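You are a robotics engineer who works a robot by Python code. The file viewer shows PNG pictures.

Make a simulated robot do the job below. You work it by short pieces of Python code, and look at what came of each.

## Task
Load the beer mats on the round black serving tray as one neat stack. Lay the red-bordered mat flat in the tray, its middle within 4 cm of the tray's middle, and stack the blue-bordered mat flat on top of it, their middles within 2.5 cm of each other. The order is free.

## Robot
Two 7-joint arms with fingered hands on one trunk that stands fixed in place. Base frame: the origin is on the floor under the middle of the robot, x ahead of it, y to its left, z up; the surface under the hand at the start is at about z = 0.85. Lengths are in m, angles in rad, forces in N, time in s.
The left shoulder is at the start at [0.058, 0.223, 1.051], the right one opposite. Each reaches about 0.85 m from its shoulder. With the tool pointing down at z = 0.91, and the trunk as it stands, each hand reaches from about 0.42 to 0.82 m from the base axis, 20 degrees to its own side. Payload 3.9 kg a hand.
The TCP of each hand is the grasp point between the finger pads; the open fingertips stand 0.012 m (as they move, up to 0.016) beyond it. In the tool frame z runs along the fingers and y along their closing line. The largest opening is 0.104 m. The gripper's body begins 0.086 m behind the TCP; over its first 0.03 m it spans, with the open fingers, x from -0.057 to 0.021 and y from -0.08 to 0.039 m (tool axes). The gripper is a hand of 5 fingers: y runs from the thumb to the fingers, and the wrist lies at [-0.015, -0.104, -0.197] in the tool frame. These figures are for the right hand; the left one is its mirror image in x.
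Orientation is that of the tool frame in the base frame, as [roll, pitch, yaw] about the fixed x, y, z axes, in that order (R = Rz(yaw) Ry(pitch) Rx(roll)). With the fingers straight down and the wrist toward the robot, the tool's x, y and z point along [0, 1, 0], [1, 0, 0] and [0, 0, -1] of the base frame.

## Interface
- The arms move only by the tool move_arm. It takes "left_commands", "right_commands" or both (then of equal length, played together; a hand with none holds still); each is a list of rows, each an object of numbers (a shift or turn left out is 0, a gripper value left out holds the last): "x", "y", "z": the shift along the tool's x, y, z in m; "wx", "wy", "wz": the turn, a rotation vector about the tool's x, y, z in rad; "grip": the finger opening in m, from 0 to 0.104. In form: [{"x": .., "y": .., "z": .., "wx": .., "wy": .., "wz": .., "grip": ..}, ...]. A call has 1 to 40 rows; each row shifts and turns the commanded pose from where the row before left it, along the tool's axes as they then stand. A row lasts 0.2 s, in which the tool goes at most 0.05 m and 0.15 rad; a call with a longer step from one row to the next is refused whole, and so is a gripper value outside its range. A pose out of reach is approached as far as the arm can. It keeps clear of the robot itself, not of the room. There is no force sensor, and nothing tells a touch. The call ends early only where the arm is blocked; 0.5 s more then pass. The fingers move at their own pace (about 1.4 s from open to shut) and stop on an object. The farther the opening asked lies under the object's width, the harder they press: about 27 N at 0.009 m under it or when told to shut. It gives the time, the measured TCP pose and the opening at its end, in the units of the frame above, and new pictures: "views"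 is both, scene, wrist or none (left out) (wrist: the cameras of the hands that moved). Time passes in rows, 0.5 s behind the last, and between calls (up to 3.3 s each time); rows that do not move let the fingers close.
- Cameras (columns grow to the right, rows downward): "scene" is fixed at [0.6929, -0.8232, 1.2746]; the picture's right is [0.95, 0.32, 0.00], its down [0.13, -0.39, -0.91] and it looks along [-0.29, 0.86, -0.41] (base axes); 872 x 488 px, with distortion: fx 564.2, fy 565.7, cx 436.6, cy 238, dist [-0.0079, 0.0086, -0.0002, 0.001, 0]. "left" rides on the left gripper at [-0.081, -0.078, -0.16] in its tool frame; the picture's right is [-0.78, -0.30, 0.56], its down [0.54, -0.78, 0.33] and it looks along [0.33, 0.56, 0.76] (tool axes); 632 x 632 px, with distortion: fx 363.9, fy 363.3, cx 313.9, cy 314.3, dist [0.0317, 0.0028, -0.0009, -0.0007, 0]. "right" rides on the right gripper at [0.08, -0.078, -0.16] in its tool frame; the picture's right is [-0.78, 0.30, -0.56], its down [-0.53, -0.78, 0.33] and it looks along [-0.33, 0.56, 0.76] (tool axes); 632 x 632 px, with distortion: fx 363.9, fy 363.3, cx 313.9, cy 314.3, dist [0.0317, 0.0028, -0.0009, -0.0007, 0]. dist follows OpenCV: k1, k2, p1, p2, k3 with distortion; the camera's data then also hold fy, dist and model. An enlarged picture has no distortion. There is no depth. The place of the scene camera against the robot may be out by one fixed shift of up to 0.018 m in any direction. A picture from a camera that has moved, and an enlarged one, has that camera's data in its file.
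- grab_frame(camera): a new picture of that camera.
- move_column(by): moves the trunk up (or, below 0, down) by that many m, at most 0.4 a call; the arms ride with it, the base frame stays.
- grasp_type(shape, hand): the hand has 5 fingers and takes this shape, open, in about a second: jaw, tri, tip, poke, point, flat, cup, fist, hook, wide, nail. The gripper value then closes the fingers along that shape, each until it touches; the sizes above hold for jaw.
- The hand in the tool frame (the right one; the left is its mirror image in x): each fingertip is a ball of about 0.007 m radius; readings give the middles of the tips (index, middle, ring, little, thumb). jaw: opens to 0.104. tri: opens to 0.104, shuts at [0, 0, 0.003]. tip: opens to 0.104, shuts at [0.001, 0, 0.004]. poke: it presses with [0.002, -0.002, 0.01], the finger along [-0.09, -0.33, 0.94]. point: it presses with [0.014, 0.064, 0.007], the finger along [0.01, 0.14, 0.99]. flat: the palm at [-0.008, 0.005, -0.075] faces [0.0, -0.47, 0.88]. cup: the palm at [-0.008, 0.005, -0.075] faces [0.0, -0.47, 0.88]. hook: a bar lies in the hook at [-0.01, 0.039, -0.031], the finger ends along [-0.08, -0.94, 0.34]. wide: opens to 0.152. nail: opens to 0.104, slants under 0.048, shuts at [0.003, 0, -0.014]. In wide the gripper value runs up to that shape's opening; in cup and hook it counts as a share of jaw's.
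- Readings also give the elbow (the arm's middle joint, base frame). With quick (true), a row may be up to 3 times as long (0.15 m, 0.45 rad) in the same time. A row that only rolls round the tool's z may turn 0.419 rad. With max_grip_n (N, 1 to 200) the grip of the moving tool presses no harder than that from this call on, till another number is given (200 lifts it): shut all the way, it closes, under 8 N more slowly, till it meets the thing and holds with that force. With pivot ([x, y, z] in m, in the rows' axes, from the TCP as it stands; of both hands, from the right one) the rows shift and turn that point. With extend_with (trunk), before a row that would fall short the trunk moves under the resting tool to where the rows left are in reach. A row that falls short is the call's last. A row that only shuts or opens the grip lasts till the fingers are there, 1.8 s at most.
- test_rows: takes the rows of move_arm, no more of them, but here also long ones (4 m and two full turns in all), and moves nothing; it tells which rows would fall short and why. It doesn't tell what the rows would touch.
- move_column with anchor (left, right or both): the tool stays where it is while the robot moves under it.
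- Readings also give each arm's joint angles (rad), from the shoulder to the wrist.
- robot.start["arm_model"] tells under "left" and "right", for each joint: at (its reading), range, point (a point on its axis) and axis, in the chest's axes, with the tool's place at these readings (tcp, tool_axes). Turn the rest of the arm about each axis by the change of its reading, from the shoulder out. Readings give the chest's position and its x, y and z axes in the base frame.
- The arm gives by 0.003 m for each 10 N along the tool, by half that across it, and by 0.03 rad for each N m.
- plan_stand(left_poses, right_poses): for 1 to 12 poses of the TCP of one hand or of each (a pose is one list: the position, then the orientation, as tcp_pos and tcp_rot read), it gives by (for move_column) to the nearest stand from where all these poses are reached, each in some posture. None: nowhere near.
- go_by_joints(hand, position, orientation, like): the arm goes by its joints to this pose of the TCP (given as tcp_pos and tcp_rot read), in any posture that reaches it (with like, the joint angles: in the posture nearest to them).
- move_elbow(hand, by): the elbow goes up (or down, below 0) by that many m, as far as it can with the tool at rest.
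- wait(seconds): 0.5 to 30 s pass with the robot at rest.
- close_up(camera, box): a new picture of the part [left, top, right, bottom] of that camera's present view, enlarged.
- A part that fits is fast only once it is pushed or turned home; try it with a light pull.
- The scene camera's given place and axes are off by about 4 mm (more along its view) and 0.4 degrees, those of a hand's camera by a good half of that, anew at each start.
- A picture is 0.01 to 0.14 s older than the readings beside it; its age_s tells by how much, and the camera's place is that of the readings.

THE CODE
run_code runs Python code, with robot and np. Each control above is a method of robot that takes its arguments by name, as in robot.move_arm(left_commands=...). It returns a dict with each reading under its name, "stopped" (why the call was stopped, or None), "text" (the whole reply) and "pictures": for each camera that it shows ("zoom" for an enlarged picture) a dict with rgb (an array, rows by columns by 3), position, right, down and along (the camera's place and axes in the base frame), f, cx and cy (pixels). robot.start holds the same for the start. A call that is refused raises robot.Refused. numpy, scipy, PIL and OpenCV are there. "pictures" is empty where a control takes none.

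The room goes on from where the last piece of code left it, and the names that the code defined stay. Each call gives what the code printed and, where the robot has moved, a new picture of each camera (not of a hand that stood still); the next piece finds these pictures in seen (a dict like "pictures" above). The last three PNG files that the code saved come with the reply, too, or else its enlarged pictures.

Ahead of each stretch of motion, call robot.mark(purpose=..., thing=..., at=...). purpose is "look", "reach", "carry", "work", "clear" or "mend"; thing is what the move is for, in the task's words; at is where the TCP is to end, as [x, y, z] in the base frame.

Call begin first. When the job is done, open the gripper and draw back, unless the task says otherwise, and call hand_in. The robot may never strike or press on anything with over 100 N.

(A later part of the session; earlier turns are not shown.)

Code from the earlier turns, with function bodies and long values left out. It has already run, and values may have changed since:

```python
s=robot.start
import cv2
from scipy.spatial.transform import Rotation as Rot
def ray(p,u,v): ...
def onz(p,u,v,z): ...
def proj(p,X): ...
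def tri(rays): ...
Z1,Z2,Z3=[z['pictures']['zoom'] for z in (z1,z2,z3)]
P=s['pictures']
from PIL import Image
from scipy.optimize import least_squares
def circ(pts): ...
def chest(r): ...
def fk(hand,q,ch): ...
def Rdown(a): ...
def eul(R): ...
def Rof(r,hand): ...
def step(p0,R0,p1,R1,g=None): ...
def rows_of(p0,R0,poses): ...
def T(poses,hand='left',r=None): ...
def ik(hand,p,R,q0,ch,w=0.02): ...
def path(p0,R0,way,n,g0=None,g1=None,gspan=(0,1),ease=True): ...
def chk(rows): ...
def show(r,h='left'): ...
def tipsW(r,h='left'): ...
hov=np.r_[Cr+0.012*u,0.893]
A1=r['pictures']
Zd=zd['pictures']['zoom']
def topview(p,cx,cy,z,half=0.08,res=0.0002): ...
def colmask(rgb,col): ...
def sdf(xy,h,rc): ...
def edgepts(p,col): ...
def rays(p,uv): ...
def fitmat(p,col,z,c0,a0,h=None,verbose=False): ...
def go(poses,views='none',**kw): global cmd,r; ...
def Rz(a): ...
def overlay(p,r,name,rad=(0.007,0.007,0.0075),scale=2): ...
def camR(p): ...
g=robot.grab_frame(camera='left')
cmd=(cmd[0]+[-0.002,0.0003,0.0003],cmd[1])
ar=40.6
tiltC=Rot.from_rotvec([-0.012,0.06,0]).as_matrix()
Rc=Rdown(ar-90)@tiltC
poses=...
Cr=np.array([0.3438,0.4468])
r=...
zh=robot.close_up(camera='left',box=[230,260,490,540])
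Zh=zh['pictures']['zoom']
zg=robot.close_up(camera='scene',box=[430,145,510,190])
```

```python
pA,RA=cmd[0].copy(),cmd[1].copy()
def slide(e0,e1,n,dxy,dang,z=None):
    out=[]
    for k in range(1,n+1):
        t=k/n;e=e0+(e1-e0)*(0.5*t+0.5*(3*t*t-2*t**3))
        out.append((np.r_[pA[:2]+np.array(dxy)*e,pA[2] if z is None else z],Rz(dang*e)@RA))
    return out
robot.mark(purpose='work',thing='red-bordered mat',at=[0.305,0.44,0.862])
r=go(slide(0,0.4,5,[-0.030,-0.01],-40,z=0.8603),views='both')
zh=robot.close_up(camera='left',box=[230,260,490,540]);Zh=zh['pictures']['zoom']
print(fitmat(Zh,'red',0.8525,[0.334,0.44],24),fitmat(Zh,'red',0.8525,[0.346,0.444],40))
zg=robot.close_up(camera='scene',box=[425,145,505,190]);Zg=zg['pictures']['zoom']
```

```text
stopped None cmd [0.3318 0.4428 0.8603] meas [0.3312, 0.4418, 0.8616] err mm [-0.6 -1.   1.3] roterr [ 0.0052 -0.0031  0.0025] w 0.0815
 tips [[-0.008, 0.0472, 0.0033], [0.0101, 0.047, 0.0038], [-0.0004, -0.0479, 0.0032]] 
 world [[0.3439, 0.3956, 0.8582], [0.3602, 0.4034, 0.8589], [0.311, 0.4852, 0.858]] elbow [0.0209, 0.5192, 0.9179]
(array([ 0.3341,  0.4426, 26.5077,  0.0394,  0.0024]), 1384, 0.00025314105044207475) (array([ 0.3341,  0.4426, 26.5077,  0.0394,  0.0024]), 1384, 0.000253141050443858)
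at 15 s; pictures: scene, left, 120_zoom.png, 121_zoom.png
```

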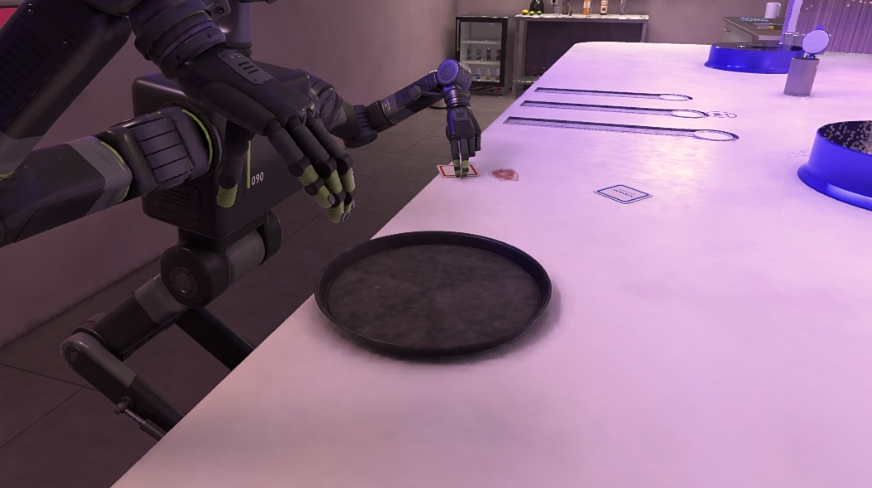

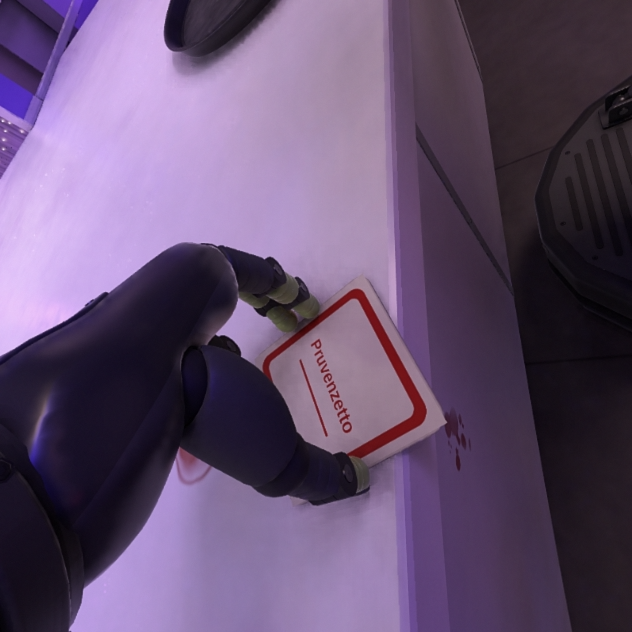

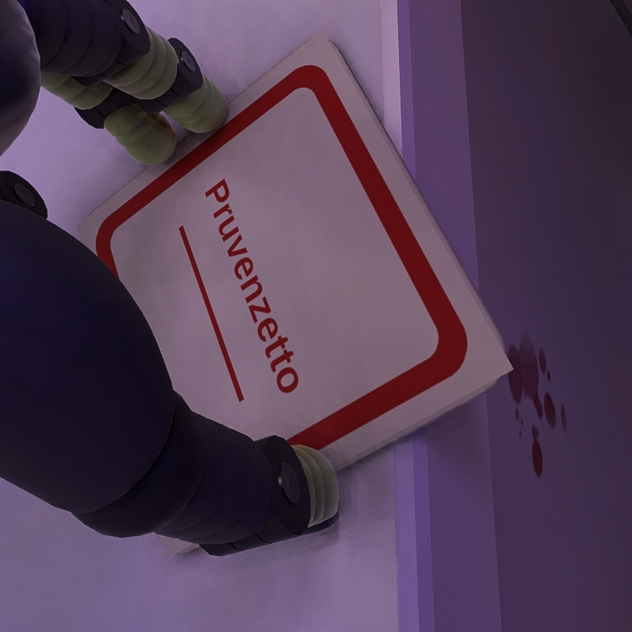

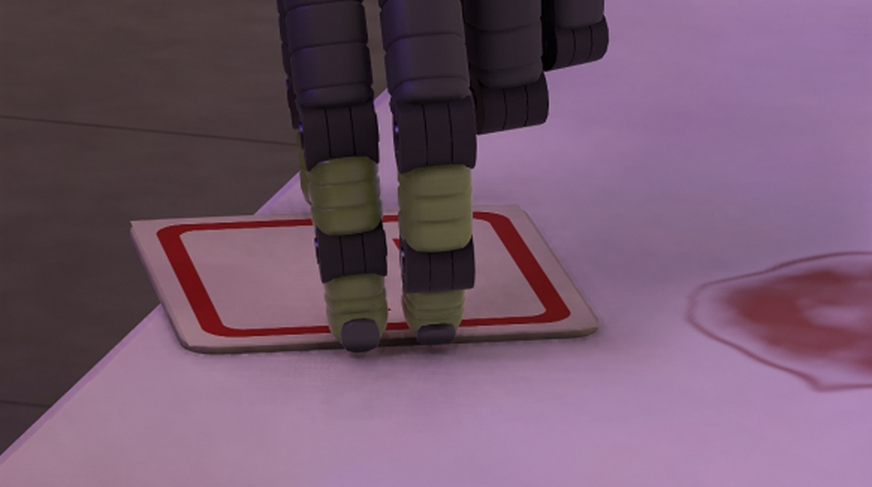

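```python
def edge_profile(p,y,z=0.850,x0=0.275,x1=0.31,half=0.01):
    xs=np.arange(x0,x1,0.0002);out=[]
    for x in xs:
        uv=proj(p,np.array([[x,yy,z] for yy in np.linspace(y-half,y+half,15)]))
        out.append(cv2.remap(np.ascontiguousarray(p['rgb']),uv[:,0:1].astype('f4'),uv[:,1:2].astype('f4'),cv2.INTER_LINEAR).astype(float).mean())
    out=np.array(out);gr=np.abs(np.gradient(out))
    idx=[i for i in range(2,len(xs)-2) if gr[i]==gr[i-2:i+3].max() and gr[i]>0.8]
    return [(round(xs[i],4),round(gr[i],1)) for i in idx]
print(edge_profile(Zh,0.385),edge_profile(Zh,0.50,half=0.005))
print(edge_profile(Zd,0.39),edge_profile(Z3,0.41),edge_profile(Z3,0.50))
Image.fromarray(topview(Zh,0.32,0.44,0.852)).save('t.png')
```

```text
[(np.float64(0.278), np.float64(6.5)), (np.float64(0.2796), np.float64(1.3)), (np.float64(0.2844), np.float64(1.3)), (np.float64(0.2888), np.float64(1.4)), (np.float64(0.2906), np.float64(6.0)), (np.float64(0.2938), np.float64(23.4)), (np.float64(0.2972), np.float64(0.9)), (np.float64(0.298), np.float64(3.9)), (np.float64(0.304), np.float64(0.8)), (np.float64(0.3048), np.float64(1.9)), (np.float64(0.3056), np.float64(0.8)), (np.float64(0.3062), np.float64(0.9))] [(np.float64(0.2782), np.float64(6.8)), (np.float64(0.291), np.float64(6.7)), (np.float64(0.294), np.float64(10.4)), (np.float64(0.2982), np.float64(6.6))]
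[(np.float64(0.289), np.float64(4.6)), (np.float64(0.2898), np.float64(6.0)), (np.float64(0.2906), np.float64(8.9)), (np.float64(0.2928), np.float64(30.3)), (np.float64(0.2968), np.float64(5.4))] [(np.float64(0.2762), np.float64(1.2)), (np.float64(0.2782), np.float64(1.1)), (np.float64(0.2804), np.float64(1.2)), (np.float64(0.2824), np.float64(1.1)), (np.float64(0.2896), np.float64(35.2)), (np.float64(0.2908), np.float64(13.8)), (np.float64(0.294), np.float64(7.6))] [(np.float64(0.2782), np.float64(1.6)), (np.float64(0.2788), np.float64(1.6)), (np.float64(0.28), np.float64(1.7)), (np.float64(0.281), np.float64(1.8)), (np.float64(0.2818), np.float64(1.6)), (np.float64(0.29), np.float64(35.4)), (np.float64(0.291), np.float64(13.0)), (np.float64(0.2944), np.float64(8.2))]
at 15 s; pictures: t.png
```

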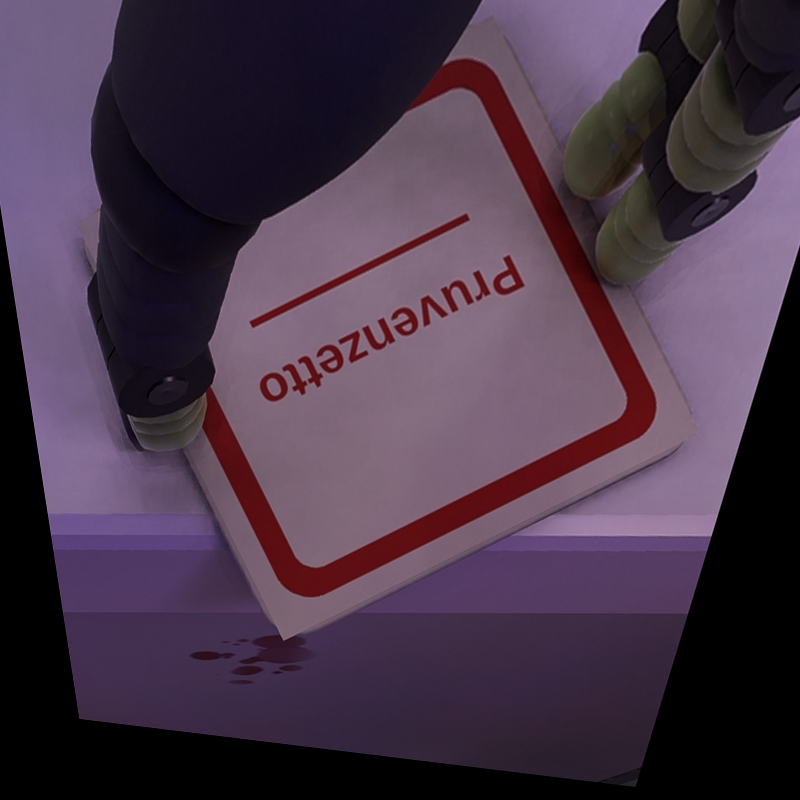

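```python
pA,RA=cmd[0].copy(),cmd[1].copy()
r=go(slide(0,1,8,[-0.028,-0.008],-27.5,z=0.8597),views='both')
zh=robot.close_up(camera='left',box=[230,260,490,540]);Zh=zh['pictures']['zoom']
print(fitmat(Zh,'red',0.852,[0.306,0.434],0))
print(edge_profile(Zh,0.37,half=0.004),edge_profile(Zh,0.51,half=0.004))
zg=robot.close_up(camera='scene',box=[410,145,490,190]);Zg=zg['pictures']['zoom']
Image.fromarray(topview(Zh,0.31,0.435,0.852)).save('t.png');Image.fromarray(Zg['rgb']).save('g.png')
```

```text
stopped None cmd [0.3038 0.4348 0.8597] meas [0.3039, 0.4333, 0.8632] err mm [ 0.1 -1.5  3.5] roterr [ 0.0022 -0.0041  0.0044] w 0.0817
 tips [[-0.008, 0.0472, 0.0033], [0.0088, 0.0477, 0.0042], [-0.0004, -0.0479, 0.0032]] 
 world [[0.2939, 0.3865, 0.8598], [0.3107, 0.3852, 0.86], [0.3059, 0.4811, 0.8595]] elbow [0.0313, 0.5337, 0.9495]
(array([ 0.3073,  0.4328, -0.264 ,  0.0395,  0.0024]), 1348, 0.00021607615702279412)
[(np.float64(0.2776), np.float64(7.8)), (np.float64(0.2898), np.float64(6.9)), (np.float64(0.2928), np.float64(8.3)), (np.float64(0.295), np.float64(5.4)), (np.float64(0.2962), np.float64(20.7)), (np.float64(0.3072), np.float64(1.1)), (np.float64(0.3086), np.float64(0.9))] [(np.float64(0.2778), np.float64(8.9)), (np.float64(0.29), np.float64(7.0)), (np.float64(0.293), np.float64(14.8)), (np.float64(0.2954), np.float64(3.8)), (np.float64(0.2974), np.float64(5.8)), (np.float64(0.2988), np.float64(4.4)), (np.float64(0.3004), np.float64(3.8)), (np.float64(0.3022), np.float64(4.0)), (np.float64(0.3038), np.float64(3.8)), (np.float64(0.3056), np.float64(3.9)), (np.float64(0.3072), np.float64(4.2)), (np.float64(0.309), np.float64(4.2))]
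at 17 s; pictures: scene, left, t.png, g.png
```

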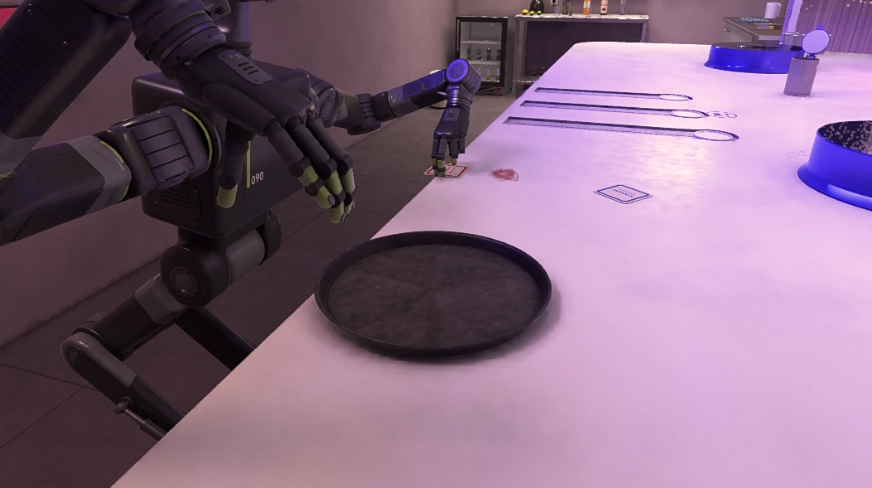

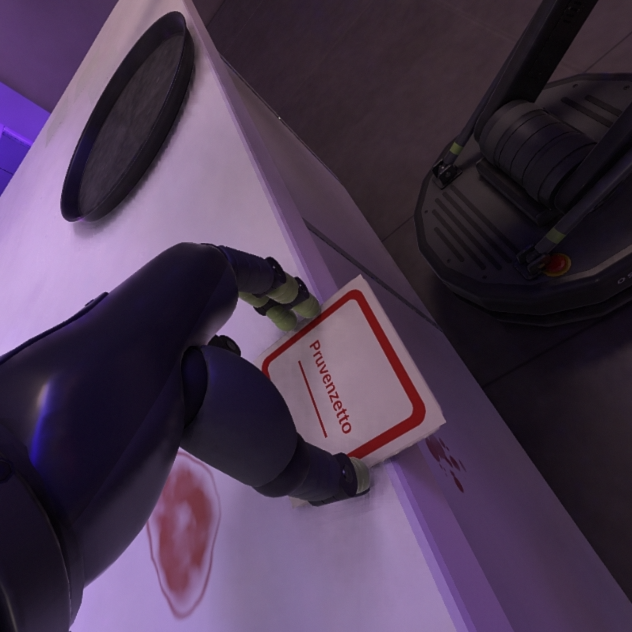

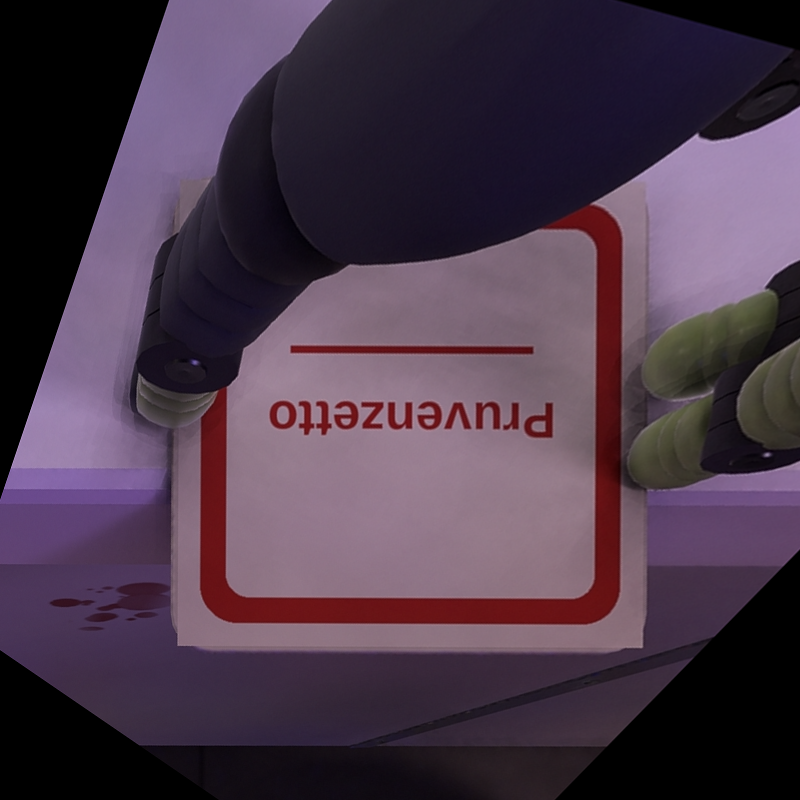

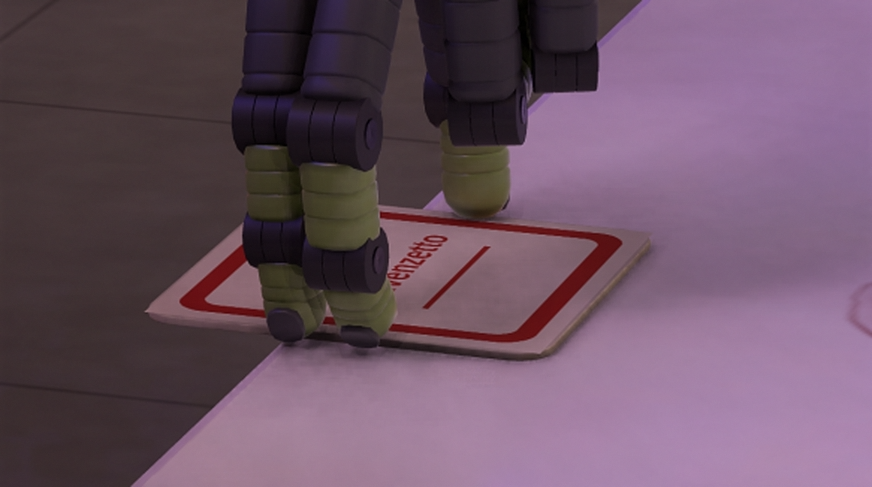

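```python
pA,RA=cmd[0].copy(),cmd[1].copy()
tiltG=Rot.from_rotvec([-0.012,0,0]).as_matrix()
Rg=Rdown(-90)@tiltG
pg=np.array([0.2727,0.4338,0.8537])
robot.mark(purpose='reach',thing='red-bordered mat',at=pg.tolist())
p1=pA+[-0.003,0,0]
poses=[(p1,RA),(p1,RA),(p1+[0,0,0.005],RA),(p1+[0,0,0.010],RA),
       (np.array([0.294,0.4345,0.871]),Rdown(-89)@tiltG,0.104),(np.array([0.282,0.434,0.871]),Rg),(np.array([0.275,0.4338,0.868]),Rg),(np.r_[pg[:2],0.8645],Rg)]
r=go(poses,views='both')
zh=robot.close_up(camera='left',box=[170,260,450,540]);Zh=zh['pictures']['zoom']
print(fitmat(Zh,'red',0.852,[0.304,0.433],0))
print(edge_profile(Zh,0.35,half=0.004),edge_profile(Zh,0.51,half=0.004))
zg=robot.close_up(camera='scene',box=[405,145,485,190]);Zg=zg['pictures']['zoom']
overlay(Zh,r,'o.png');Image.fromarray(Zg['rgb']).save('g.png')
```

```text
stopped None cmd [0.2727 0.4338 0.8645] meas [0.2741, 0.4327, 0.8658] err mm [ 1.4 -1.1  1.3] roterr [ 0.0024 -0.005   0.005 ] w 0.0993
 tips [[-0.0098, 0.0586, 0.0032], [0.0097, 0.0586, 0.0041], [-0.0002, -0.0593, 0.0018]] 
 world [[0.2646, 0.374, 0.8631], [0.2841, 0.3741, 0.8623], [0.2736, 0.492, 0.8634]] elbow [0.0068, 0.5323, 0.9421]
(array([ 0.3038,  0.4317, -0.78  ,  0.0395,  0.0024]), 1214, 0.0002438051144437945)
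[(np.float64(0.2772), np.float64(1.3)), (np.float64(0.284), np.float64(0.9)), (np.float64(0.285), np.float64(1.4)), (np.float64(0.2892), np.float64(1.0)), (np.float64(0.2916), np.float64(1.2)), (np.float64(0.2924), np.float64(1.7)), (np.float64(0.2934), np.float64(0.8)), (np.float64(0.2952), np.float64(0.9)), (np.float64(0.2966), np.float64(1.5)), (np.float64(0.2974), np.float64(0.8)), (np.float64(0.2982), np.float64(1.1)), (np.float64(0.2988), np.float64(1.2)), (np.float64(0.3012), np.float64(1.8)), (np.float64(0.3026), np.float64(3.6)), (np.float64(0.3036), np.float64(3.8)), (np.float64(0.3046), np.float64(4.1)), (np.float64(0.3066), np.float64(1.1)), (np.float64(0.3072), np.float64(1.3)), (np.float64(0.3078), np.float64(1.5)), (np.float64(0.3086), np.float64(3.7)), (np.float64(0.3094), np.float64(4.4))] [(np.float64(0.2756), np.float64(2.1)), (np.float64(0.2776), np.float64(1.9)), (np.float64(0.2796), np.float64(1.9))]
[305.9625  74.5031] 25.784019522735633
[254.3156 114.2769] 24.97999537271635
[435.0709 549.5522] 38.50072014577928
at 19 s; pictures: scene, left, o.png, g.png
```

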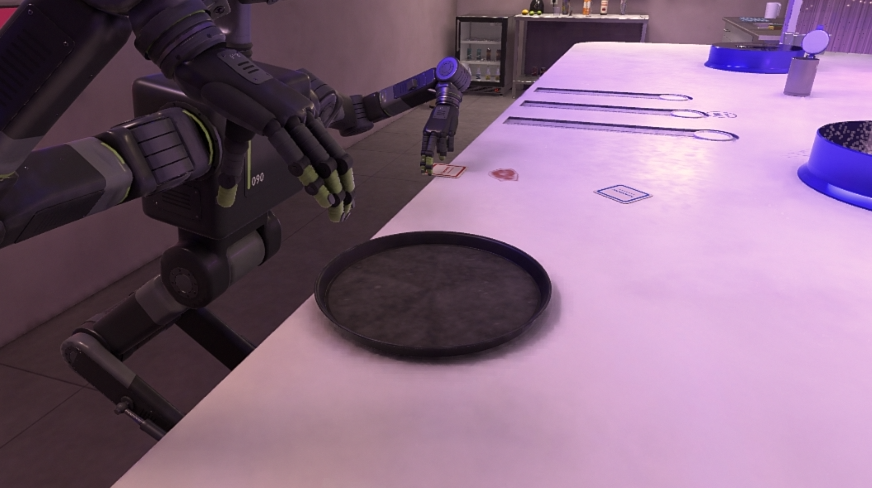

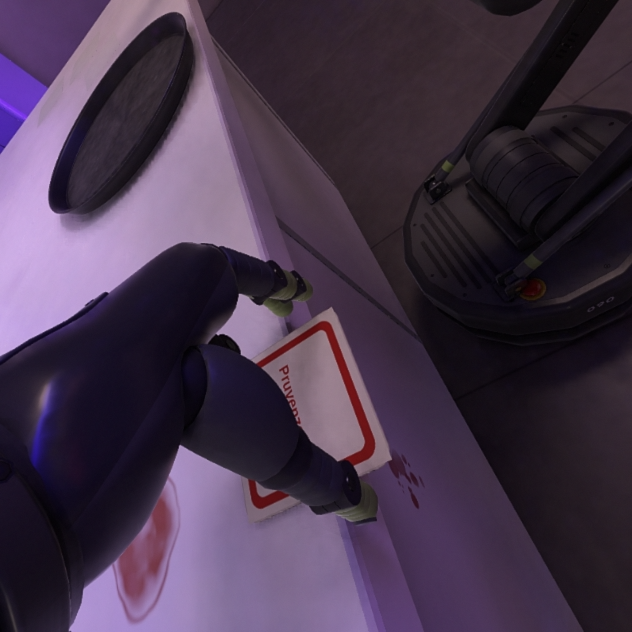

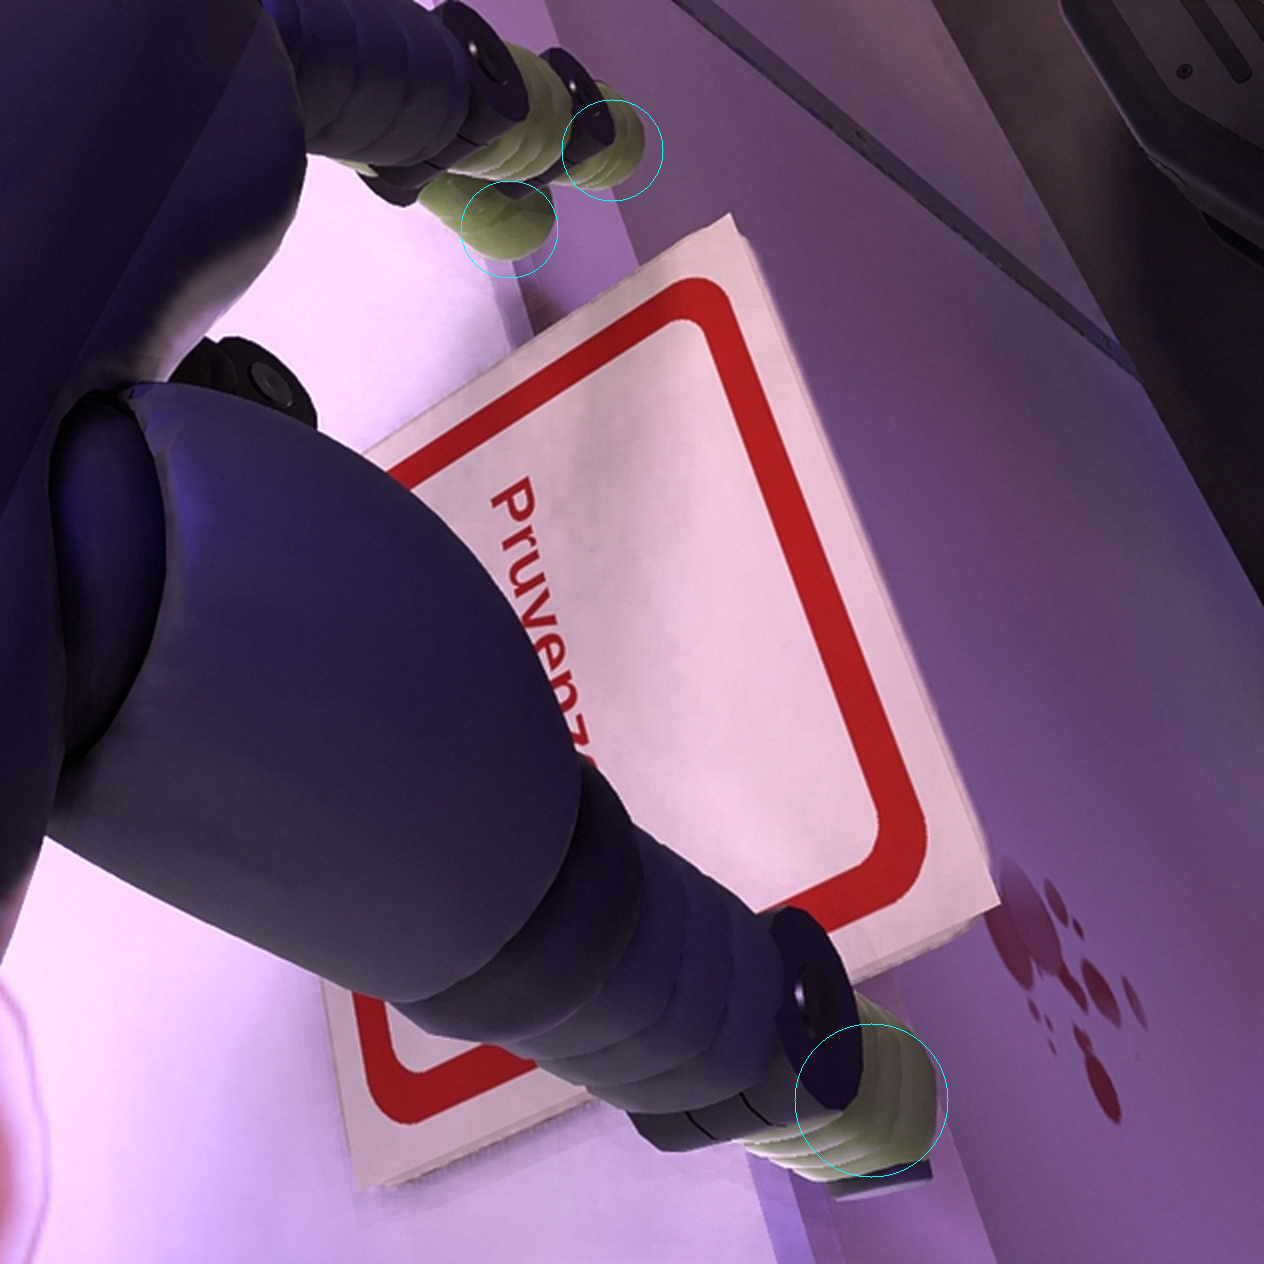

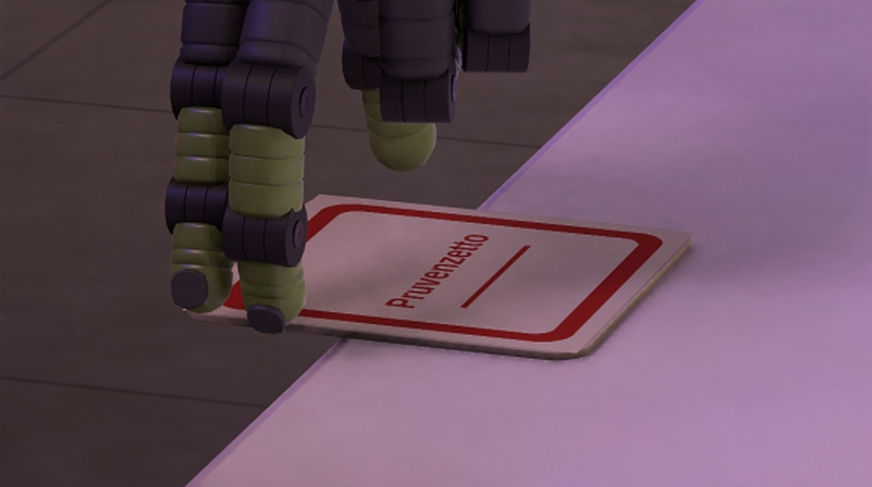

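```python
qL=fitmat(Zh,'red',0.852,[0.304,0.433],0)[0]
qS=fitmat(Zg,'red',0.852,[0.286,0.452],0);print(qS)
Zg2=dict(Zg);Zg2['position']=Zg['position']+np.r_[qL[:2]-qS[0][:2],0]
for nm,a,b in [('index',(201,286),(300,72)),('middle',(275,303),(254,107)),('thumb',(402,141),(432,553))]:
    print(nm,tri([ray(Zg2,*a),ray(Zh,*b)]))
print('edge outer (scene)',[onz(Zg2,*p,0.848) for p in [(186,486),(343,338),(481,207)]])
print(edge_profile(Zh,0.33,half=0.003),edge_profile(Zh,0.487,half=0.002))
```

```text
(array([ 0.2855,  0.4513, -0.6462,  0.0396,  0.0021]), 1454, 0.0003551819420126406)
index (array([0.2669, 0.3716, 0.8625]), [0.0005434709898518057, 0.0005434709898519229])
middle (array([0.2847, 0.3706, 0.8608]), [0.00030778262708328996, 0.00030778262708330373])
thumb (array([0.2746, 0.4922, 0.8628]), [0.0002125057333180116, 0.0002125057333180352])
edge outer (scene) [array([0.295, 0.286, 0.848]), array([0.2945, 0.3893, 0.848 ]), array([0.2937, 0.4936, 0.848 ])]
[(np.float64(0.2828), np.float64(8.9)), (np.float64(0.2856), np.float64(1.2)), (np.float64(0.2872), np.float64(10.1)), (np.float64(0.2882), np.float64(9.9)), (np.float64(0.2894), np.float64(1.4)), (np.float64(0.2922), np.float64(1.3))] [(np.float64(0.2774), np.float64(0.9)), (np.float64(0.2782), np.float64(0.8)), (np.float64(0.2796), np.float64(3.1)), (np.float64(0.2798), np.float64(3.1)), (np.float64(0.2808), np.float64(1.5)), (np.float64(0.2868), np.float64(1.4)), (np.float64(0.2878), np.float64(3.1)), (np.float64(0.2954), np.float64(3.0)), (np.float64(0.297), np.float64(1.7)), (np.float64(0.2978), np.float64(1.6)), (np.float64(0.2992), np.float64(0.9)), (np.float64(0.3012), np.float64(1.4)), (np.float64(0.302), np.float64(1.1)), (np.float64(0.3028), np.float64(2.3)), (np.float64(0.3042), np.float64(0.9)), (np.float64(0.305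), np.float64(1.5)), (np.float64(0.3058), np.float64(1.9)), (np.float64(0.3068), np.float64(2.2)), (np.float64(0.308), np.float64(4.7)), (np.float64(0.3088), np.float64(5.4))]
at 19 s; pictures: none, as the robot has not moved
```

```python
Rg=Rdown(-91)@tiltG
pg=np.array([0.2715,0.4338,0.853])
r=go([(np.r_[pg[:2],0.860],Rg),(np.r_[pg[:2],0.855],Rg),(pg,Rg),(pg,Rg),(pg,Rg,0.084)],views='both',max_grip_n=5)
zh=robot.close_up(camera='left',box=[170,260,450,540]);Zh=zh['pictures']['zoom']
print(fitmat(Zh,'red',0.852,[0.304,0.433],0))
zg=robot.close_up(camera='scene',box=[405,145,485,190]);Zg=zg['pictures']['zoom']
```

```text
stopped None cmd [0.2715 0.4338 0.853 ] meas [0.2702, 0.4327, 0.8537] err mm [-1.3 -1.1  0.7] roterr [ 0.0023 -0.004  -0.0025] w 0.0917
 tips [[-0.0091, 0.0549, 0.0044], [0.0092, 0.0556, 0.0043], [0.0002, -0.0502, 0.0031]] 
 world [[0.26, 0.378, 0.8498], [0.2783, 0.3769, 0.85], [0.2714, 0.4829, 0.8501]] elbow [0.0023, 0.5315, 0.9507]
(array([ 0.3051,  0.4307, -0.8303,  0.0402,  0.0024]), 1139, 0.0005986764070089527)
at 21 s; pictures: scene, left, 132_zoom.png, 133_zoom.png
```

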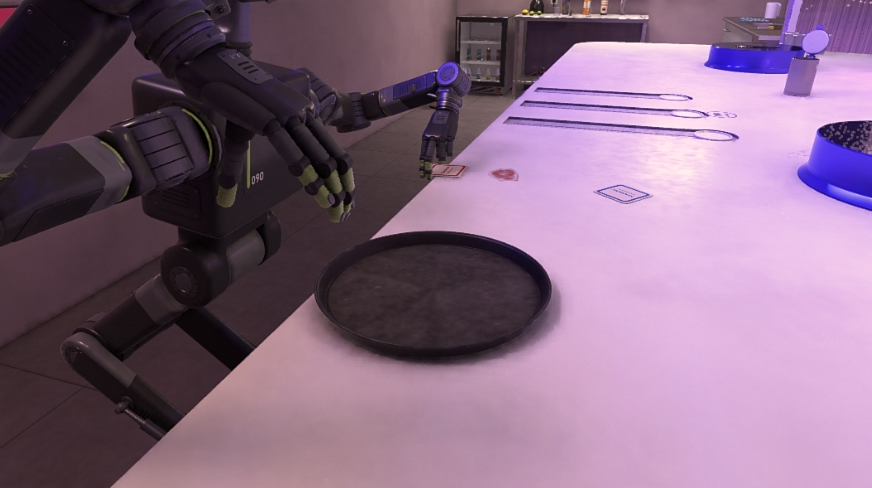

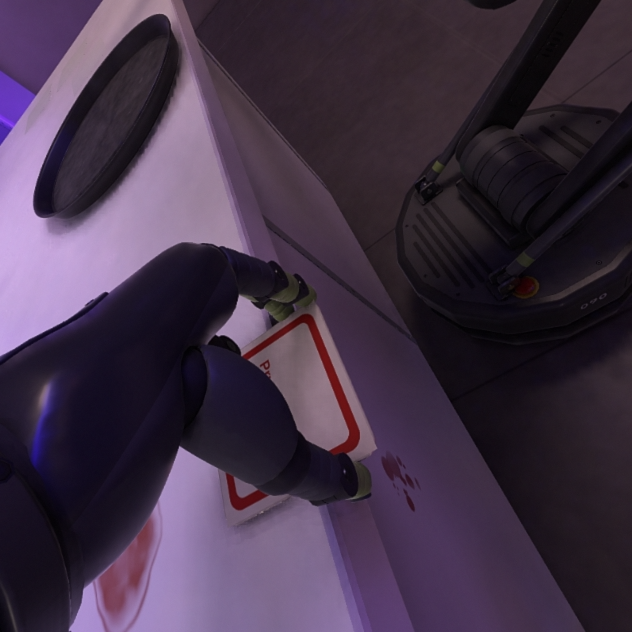

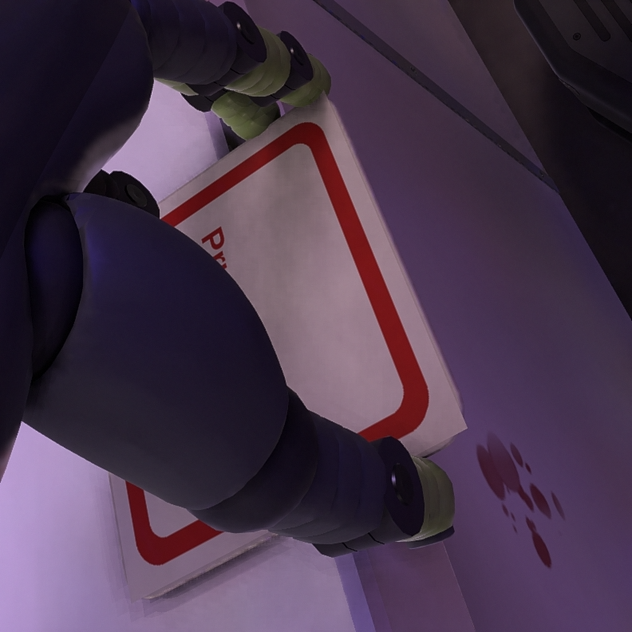

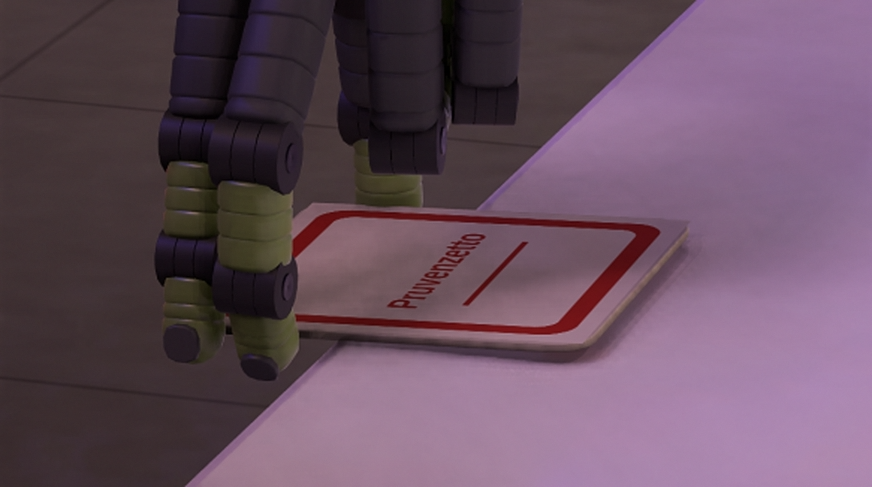

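```python
def fit3d(ps,col,x0,h=0.0395,hw=0.0024):
    """x0: cx,cy,cz,yaw(deg),rx,ry(deg); ps: list of pictures"""
    data=[(p,rays(p,edgepts(p,col))) for p in ps]
    def res(x,sel=None,mid=False):
        R=Rot.from_euler('xyz',[x[4],x[5],x[3]],degrees=True).as_matrix();out=[]
        for p,d in data:
            o=R.T@(p['position']-x[:3]);dd=d@R
            X=(o+dd*(-o[2]/dd[:,2:]))[:,:2]
            e=sdf(X,h,0.007)
            out.append(e if mid else np.abs(e)-hw)
        out=np.concatenate(out)
        return out if sel is None else out[sel]
    x=np.array(x0,float)
    for thr in (0.010,0.006,0.003,0.0012,0.0008):
        sel=np.abs(res(x))<thr
        o=least_squares(lambda x:res(x,sel,thr>0.005),x,loss='soft_l1',f_scale=thr/4,x_scale=[.001,.001,.001,1,1,1]);x=o.x
    return x,int(sel.sum()),float(np.std(o.fun))
print(fit3d([Zh],'red',[0.304,0.431,0.852,0,0,0]))
Zh_old=Zh
zh=robot.close_up(camera='left',box=[170,260,450,540]);Zh=zh['pictures']['zoom']
print(fit3d([Zh],'red',[0.304,0.431,0.852,0,0,0]),zh['text'])
zg=robot.close_up(camera='scene',box=[405,145,485,190]);Zg=zg['pictures']['zoom']
```

```text
(array([ 0.3046,  0.4304,  0.8529,  0.6026,  0.4202, -2.7434]), 1184, 0.0002131702323693553)
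(array([ 0.3046,  0.4304,  0.8529,  0.604 ,  0.415 , -2.7483]), 1184, 0.00021260197565153892) 2.27 times; it has an f, cx and cy of its own
at 21 s; pictures: 135_zoom.png, 136_zoom.png
```

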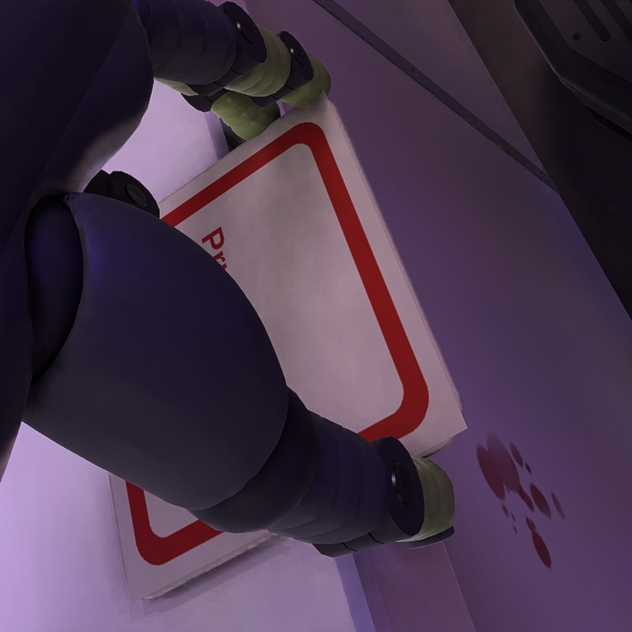

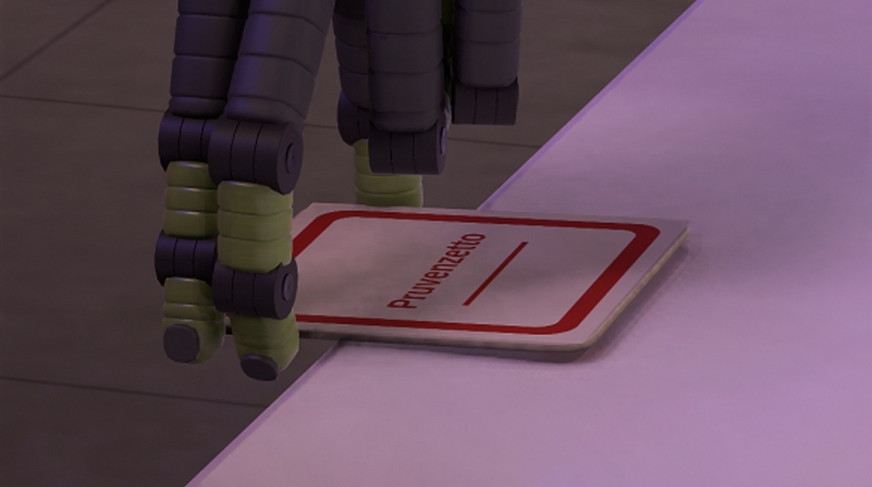

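```python
robot.mark(purpose='carry',thing='red-bordered mat',at=[0.425,-0.12,0.865])
def inhand(x,r):
    R=Rof(r,'left');Rm=Rot.from_euler('xyz',[x[4],x[5],x[3]],degrees=True).as_matrix()
    return R.T@(x[:3]-r['left_tcp_pos']),R.T@Rm
def guess(ih,r):
    R=Rof(r,'left');e=Rot.from_matrix(R@ih[1]).as_euler('xyz',degrees=True)
    return np.r_[np.array(r['left_tcp_pos'])+R@ih[0],e[2],e[0],e[1]]
ih=inhand(fit3d([Zh],'red',[0.304,0.431,0.852,0,0,0])[0],r);print(ih)
r=go([(pg+[0,0,0.005],Rg),(pg+[0.001,0,0.012],Rg),(pg+[0.010,-0.003,0.019],Rg),(pg+[0.028,-0.012,0.024],Rg),(pg+[0.045,-0.025,0.027],Rg)],views='both')
zh=robot.close_up(camera='left',box=[170,260,450,540]);Zh=zh['pictures']['zoom']
x=fit3d([Zh],'red',guess(ih,r));print(x,inhand(x[0],r))
zg=robot.close_up(camera='scene',box=[420,135,510,190]);Zg=zg['pictures']['zoom']
```

```text
(array([0.0345, 0.0016, 0.001 ]), array([[ 0.9986, -0.0309, -0.0437],
       [-0.0301, -0.9994,  0.0183],
       [-0.0442, -0.0169, -0.9989]]))
stopped None cmd [0.3165 0.4088 0.88  ] meas [0.3178, 0.407, 0.881] err mm [ 1.3 -1.8  1. ] roterr [ 0.0034 -0.0001 -0.0025] w 0.0891
 tips [[-0.0089, 0.0539, 0.0038], [0.0096, 0.0539, 0.0038], [0.0002, -0.0512, 0.003]] 
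 world [[0.3078, 0.3533, 0.8777], [0.3263, 0.3529, 0.8777], [0.319, 0.4582, 0.8776]] elbow [0.0427, 0.5489, 0.9994]
(array([ 0.351 ,  0.4035,  0.8795,  0.7596,  0.4286, -1.6193]), 1165, 0.00021437297690453415) (array([0.0333, 0.0028, 0.0015]), array([[ 0.999 , -0.0335, -0.028 ],
       [-0.033 , -0.9993,  0.017 ],
       [-0.0285, -0.0161, -0.9995]]))
at 23 s; pictures: scene, left, 138_zoom.png, 139_zoom.png
```

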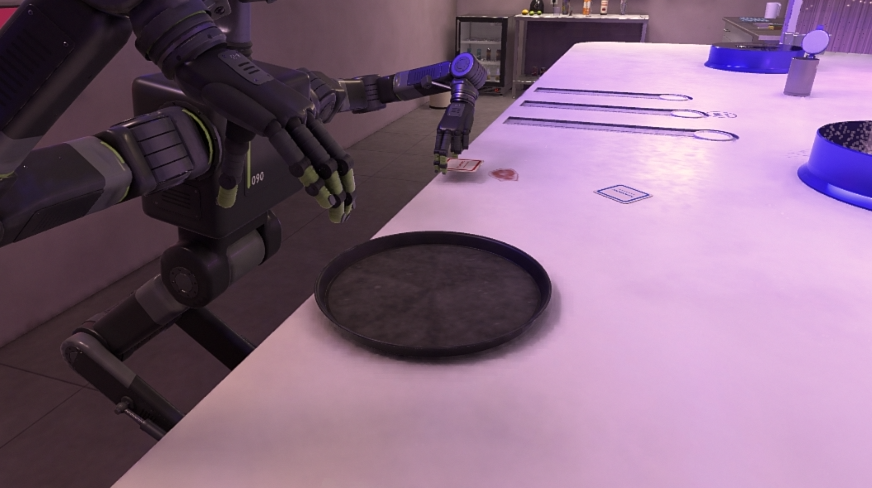

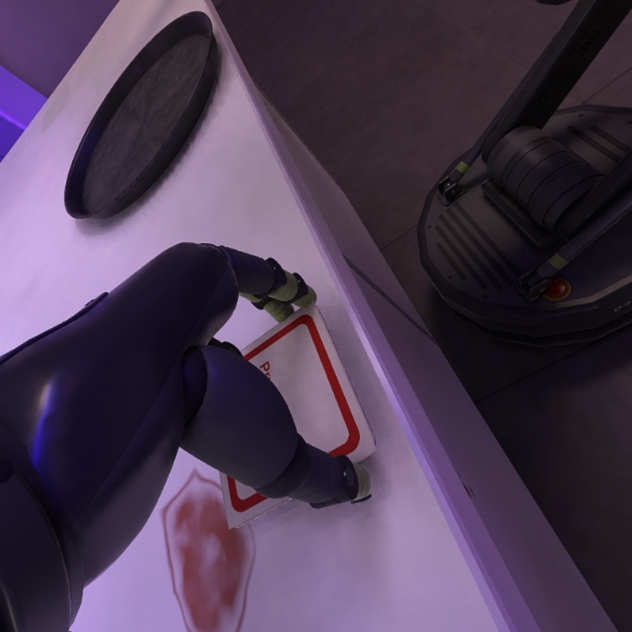

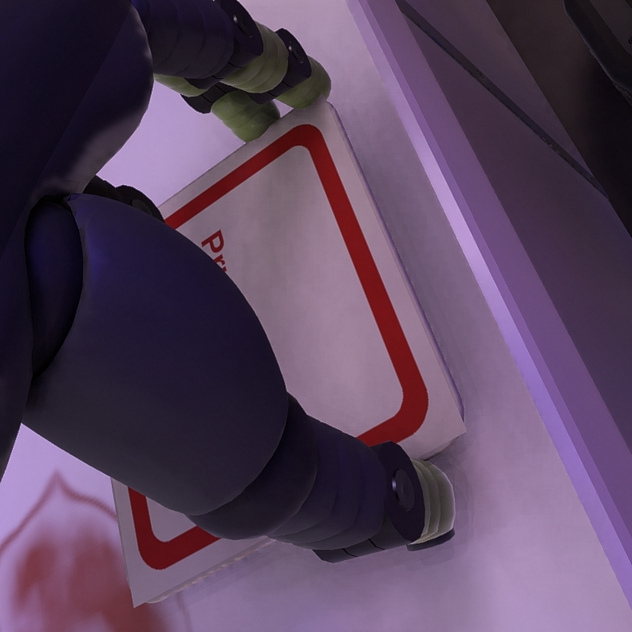

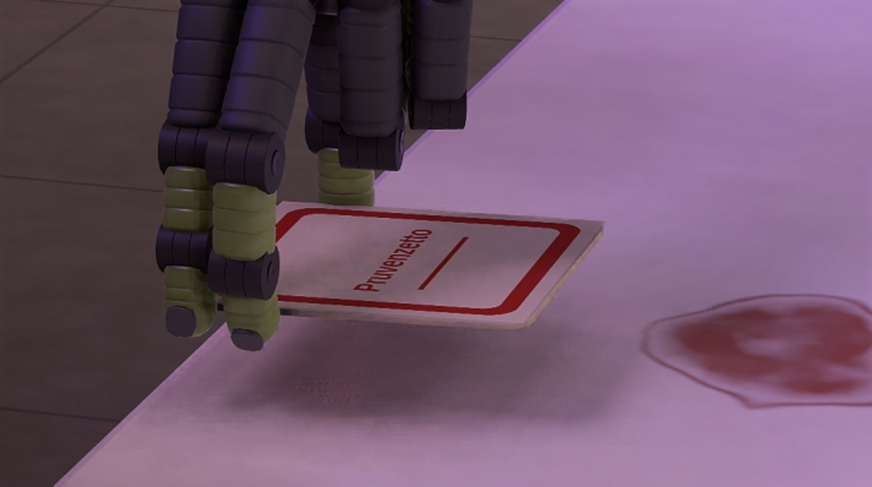

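```python
def dark_contour(p,seed,thr):
    g=cv2.GaussianBlur(p['rgb'].astype('f4').mean(2),(0,0),0.7)
    m=(g<thr).astype('u1');n,lab=cv2.connectedComponents(m)
    mm=(lab==lab[seed[1],seed[0]]).astype('u1')
    cs,_=cv2.findContours(mm,cv2.RETR_EXTERNAL,cv2.CHAIN_APPROX_NONE)
    return max(cs,key=len)[:,0].astype(float)
c2=dark_contour(A1['right'],(60,220),75)
c2=c2[(c2[:,0]>2)]
for z in (0.87,0.875,0.88):
    d=rays(A1['right'],c2);X=A1['right']['position']+d*((z-A1['right']['position'][2])/d[:,2:])
    print(z,circ(X))
ih=inhand(x[0],r)
Ct=np.array([0.456,-0.132])
aT=-78
RT=Rdown(aT)@tiltG
pT=np.r_[Ct-(RT@ih[0])[:2],0.885]
poses=path(cmd[0],cmd[1],[([0.385,0.20,0.912],Rdown(-86)@tiltG),([0.42,-0.04,0.912],Rdown(-80)@tiltG),(pT,RT)],20)
rows=rows_of(cmd[0],cmd[1],poses);print(chk(rows),pT)
t=robot.test_rows(left_commands=rows);print(t)
q=np.array(r['left_joint angles']);ch=chest(r)
for p_,R_,_ in poses[::3]:
    q,e,er,el=ik('left',p_,R_,q,ch);print(p_,q,el)
```

```text
0.87 (array([ 0.4586, -0.1316,  0.1768]), np.float64(0.0009713855103017921))
0.875 (array([ 0.4567, -0.1345,  0.1745]), np.float64(0.0009585737784601478))
0.88 (array([ 0.4549, -0.1373,  0.1722]), np.float64(0.0009457620467572536))
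(np.float64(0.03767984702348492), np.float64(0.016108066171820094)) [ 0.4228 -0.1362  0.885 ]
{'stopped': None, 'text': 'every row is in reach\nleft fingertips at the last pose, as now bent (base frame): [[0.426, -0.192, 0.881], [0.444, -0.188, 0.881], [0.447, -0.126, 0.948], [0.458, -0.123, 0.953], [0.413, -0.087, 0.881]]', 'every row is in reach': '', 'left fingertips at the last pose, as now bent (base frame)': [[0.426, -0.192, 0.881], [0.444, -0.188, 0.881], [0.447, -0.126, 0.948], [0.458, -0.123, 0.953], [0.413, -0.087, 0.881]], 'pictures': {}}
[0.3213 0.3973 0.8827] [-0.4074  1.401   0.7771  1.8959  2.143  -1.6357 -1.2744] [0.0453 0.5459 1.0106]
[0.345 0.337 0.896] [-0.4472  1.5735  0.7386  1.9853  2.2238 -1.4053 -1.1544] [0.0761 0.5481 1.0565]
[0.3737 0.2475 0.9098] [-0.5595  1.8582  0.7802  2.065   2.3161 -1.0865 -0.9912] [0.1369 0.5306 1.1234]
[0.3966 0.1411 0.912 ] [-0.6664  2.1967  0.8547  2.0912  2.3498 -0.77   -0.7667] [0.2155 0.4769 1.1809]
[0.4139 0.0317 0.912 ] [-0.7085  2.5653  0.9022  2.0143  2.3752 -0.5328 -0.5333] [0.2808 0.3856 1.2252]
[ 0.4209 -0.0616  0.9099] [-1.1519  2.5656  1.3865  2.0081  1.6918 -0.6026  0.0597] [0.333  0.3824 1.121 ]
[ 0.4228 -0.1242  0.8895] [-1.1519  2.5656  1.2382  2.0749  1.2677 -0.2548  0.4496] [0.3333 0.383  1.1181]
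at 23 s; pictures: scene
```

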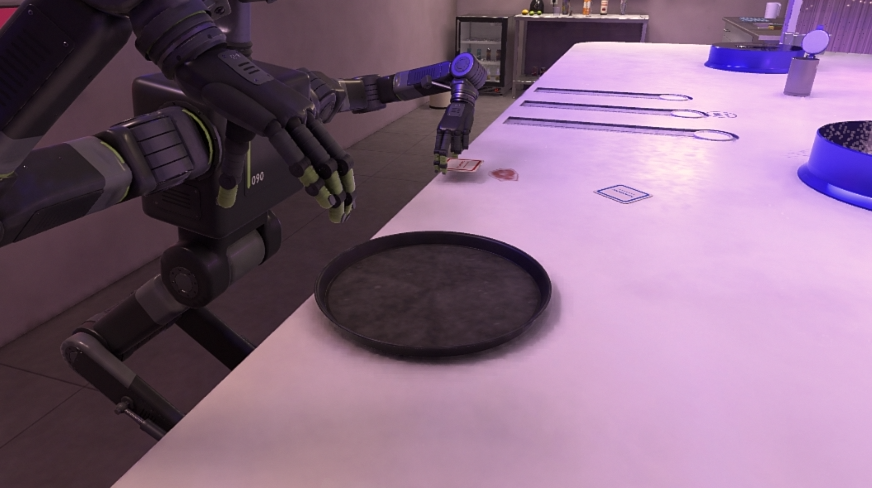

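```python
Ct=np.array([0.4565,-0.133])
pT=np.r_[Ct-(RT@ih[0])[:2],0.882]
allp=path(cmd[0],cmd[1],[([0.385,0.20,0.912],Rdown(-86)@tiltG),([0.42,-0.04,0.912],Rdown(-80)@tiltG),(pT,RT)],20)
r=go(allp[:10],views='both');print(r['left_joint angles'])
zh=robot.close_up(camera='left',box=[170,260,450,540]);Zh=zh['pictures']['zoom']
x=fit3d([Zh],'red',guess(ih,r));print(x,inhand(x[0],r))
```

```text
stopped None cmd [0.3967 0.1402 0.912 ] meas [0.4002, 0.1396, 0.9118] err mm [ 3.462  -0.5841 -0.2   ] roterr [ 0.0037 -0.0027  0.0038] w 0.0891
 tips [[-0.0089, 0.0539, 0.0038], [0.0096, 0.0539, 0.0038], [0.0002, -0.0512, 0.003]] 
 world [[0.3967, 0.0851, 0.9084], [0.4151, 0.0869, 0.9085], [0.3953, 0.1905, 0.9084]] elbow [0.2194, 0.4757, 1.1876]
[-0.627, 2.22, 0.822, 2.096, 2.374, -0.75, -0.77]
(array([ 0.4336,  0.1408,  0.9104,  7.6364,  0.4296, -1.784 ]), 1166, 0.0002127707014830091) (array([0.0334, 0.0022, 0.0016]), array([[ 0.9991, -0.0335, -0.0279],
       [-0.033 , -0.9993,  0.0171],
       [-0.0284, -0.0162, -0.9995]]))
at 26 s; pictures: scene, left, 144_zoom.png
```

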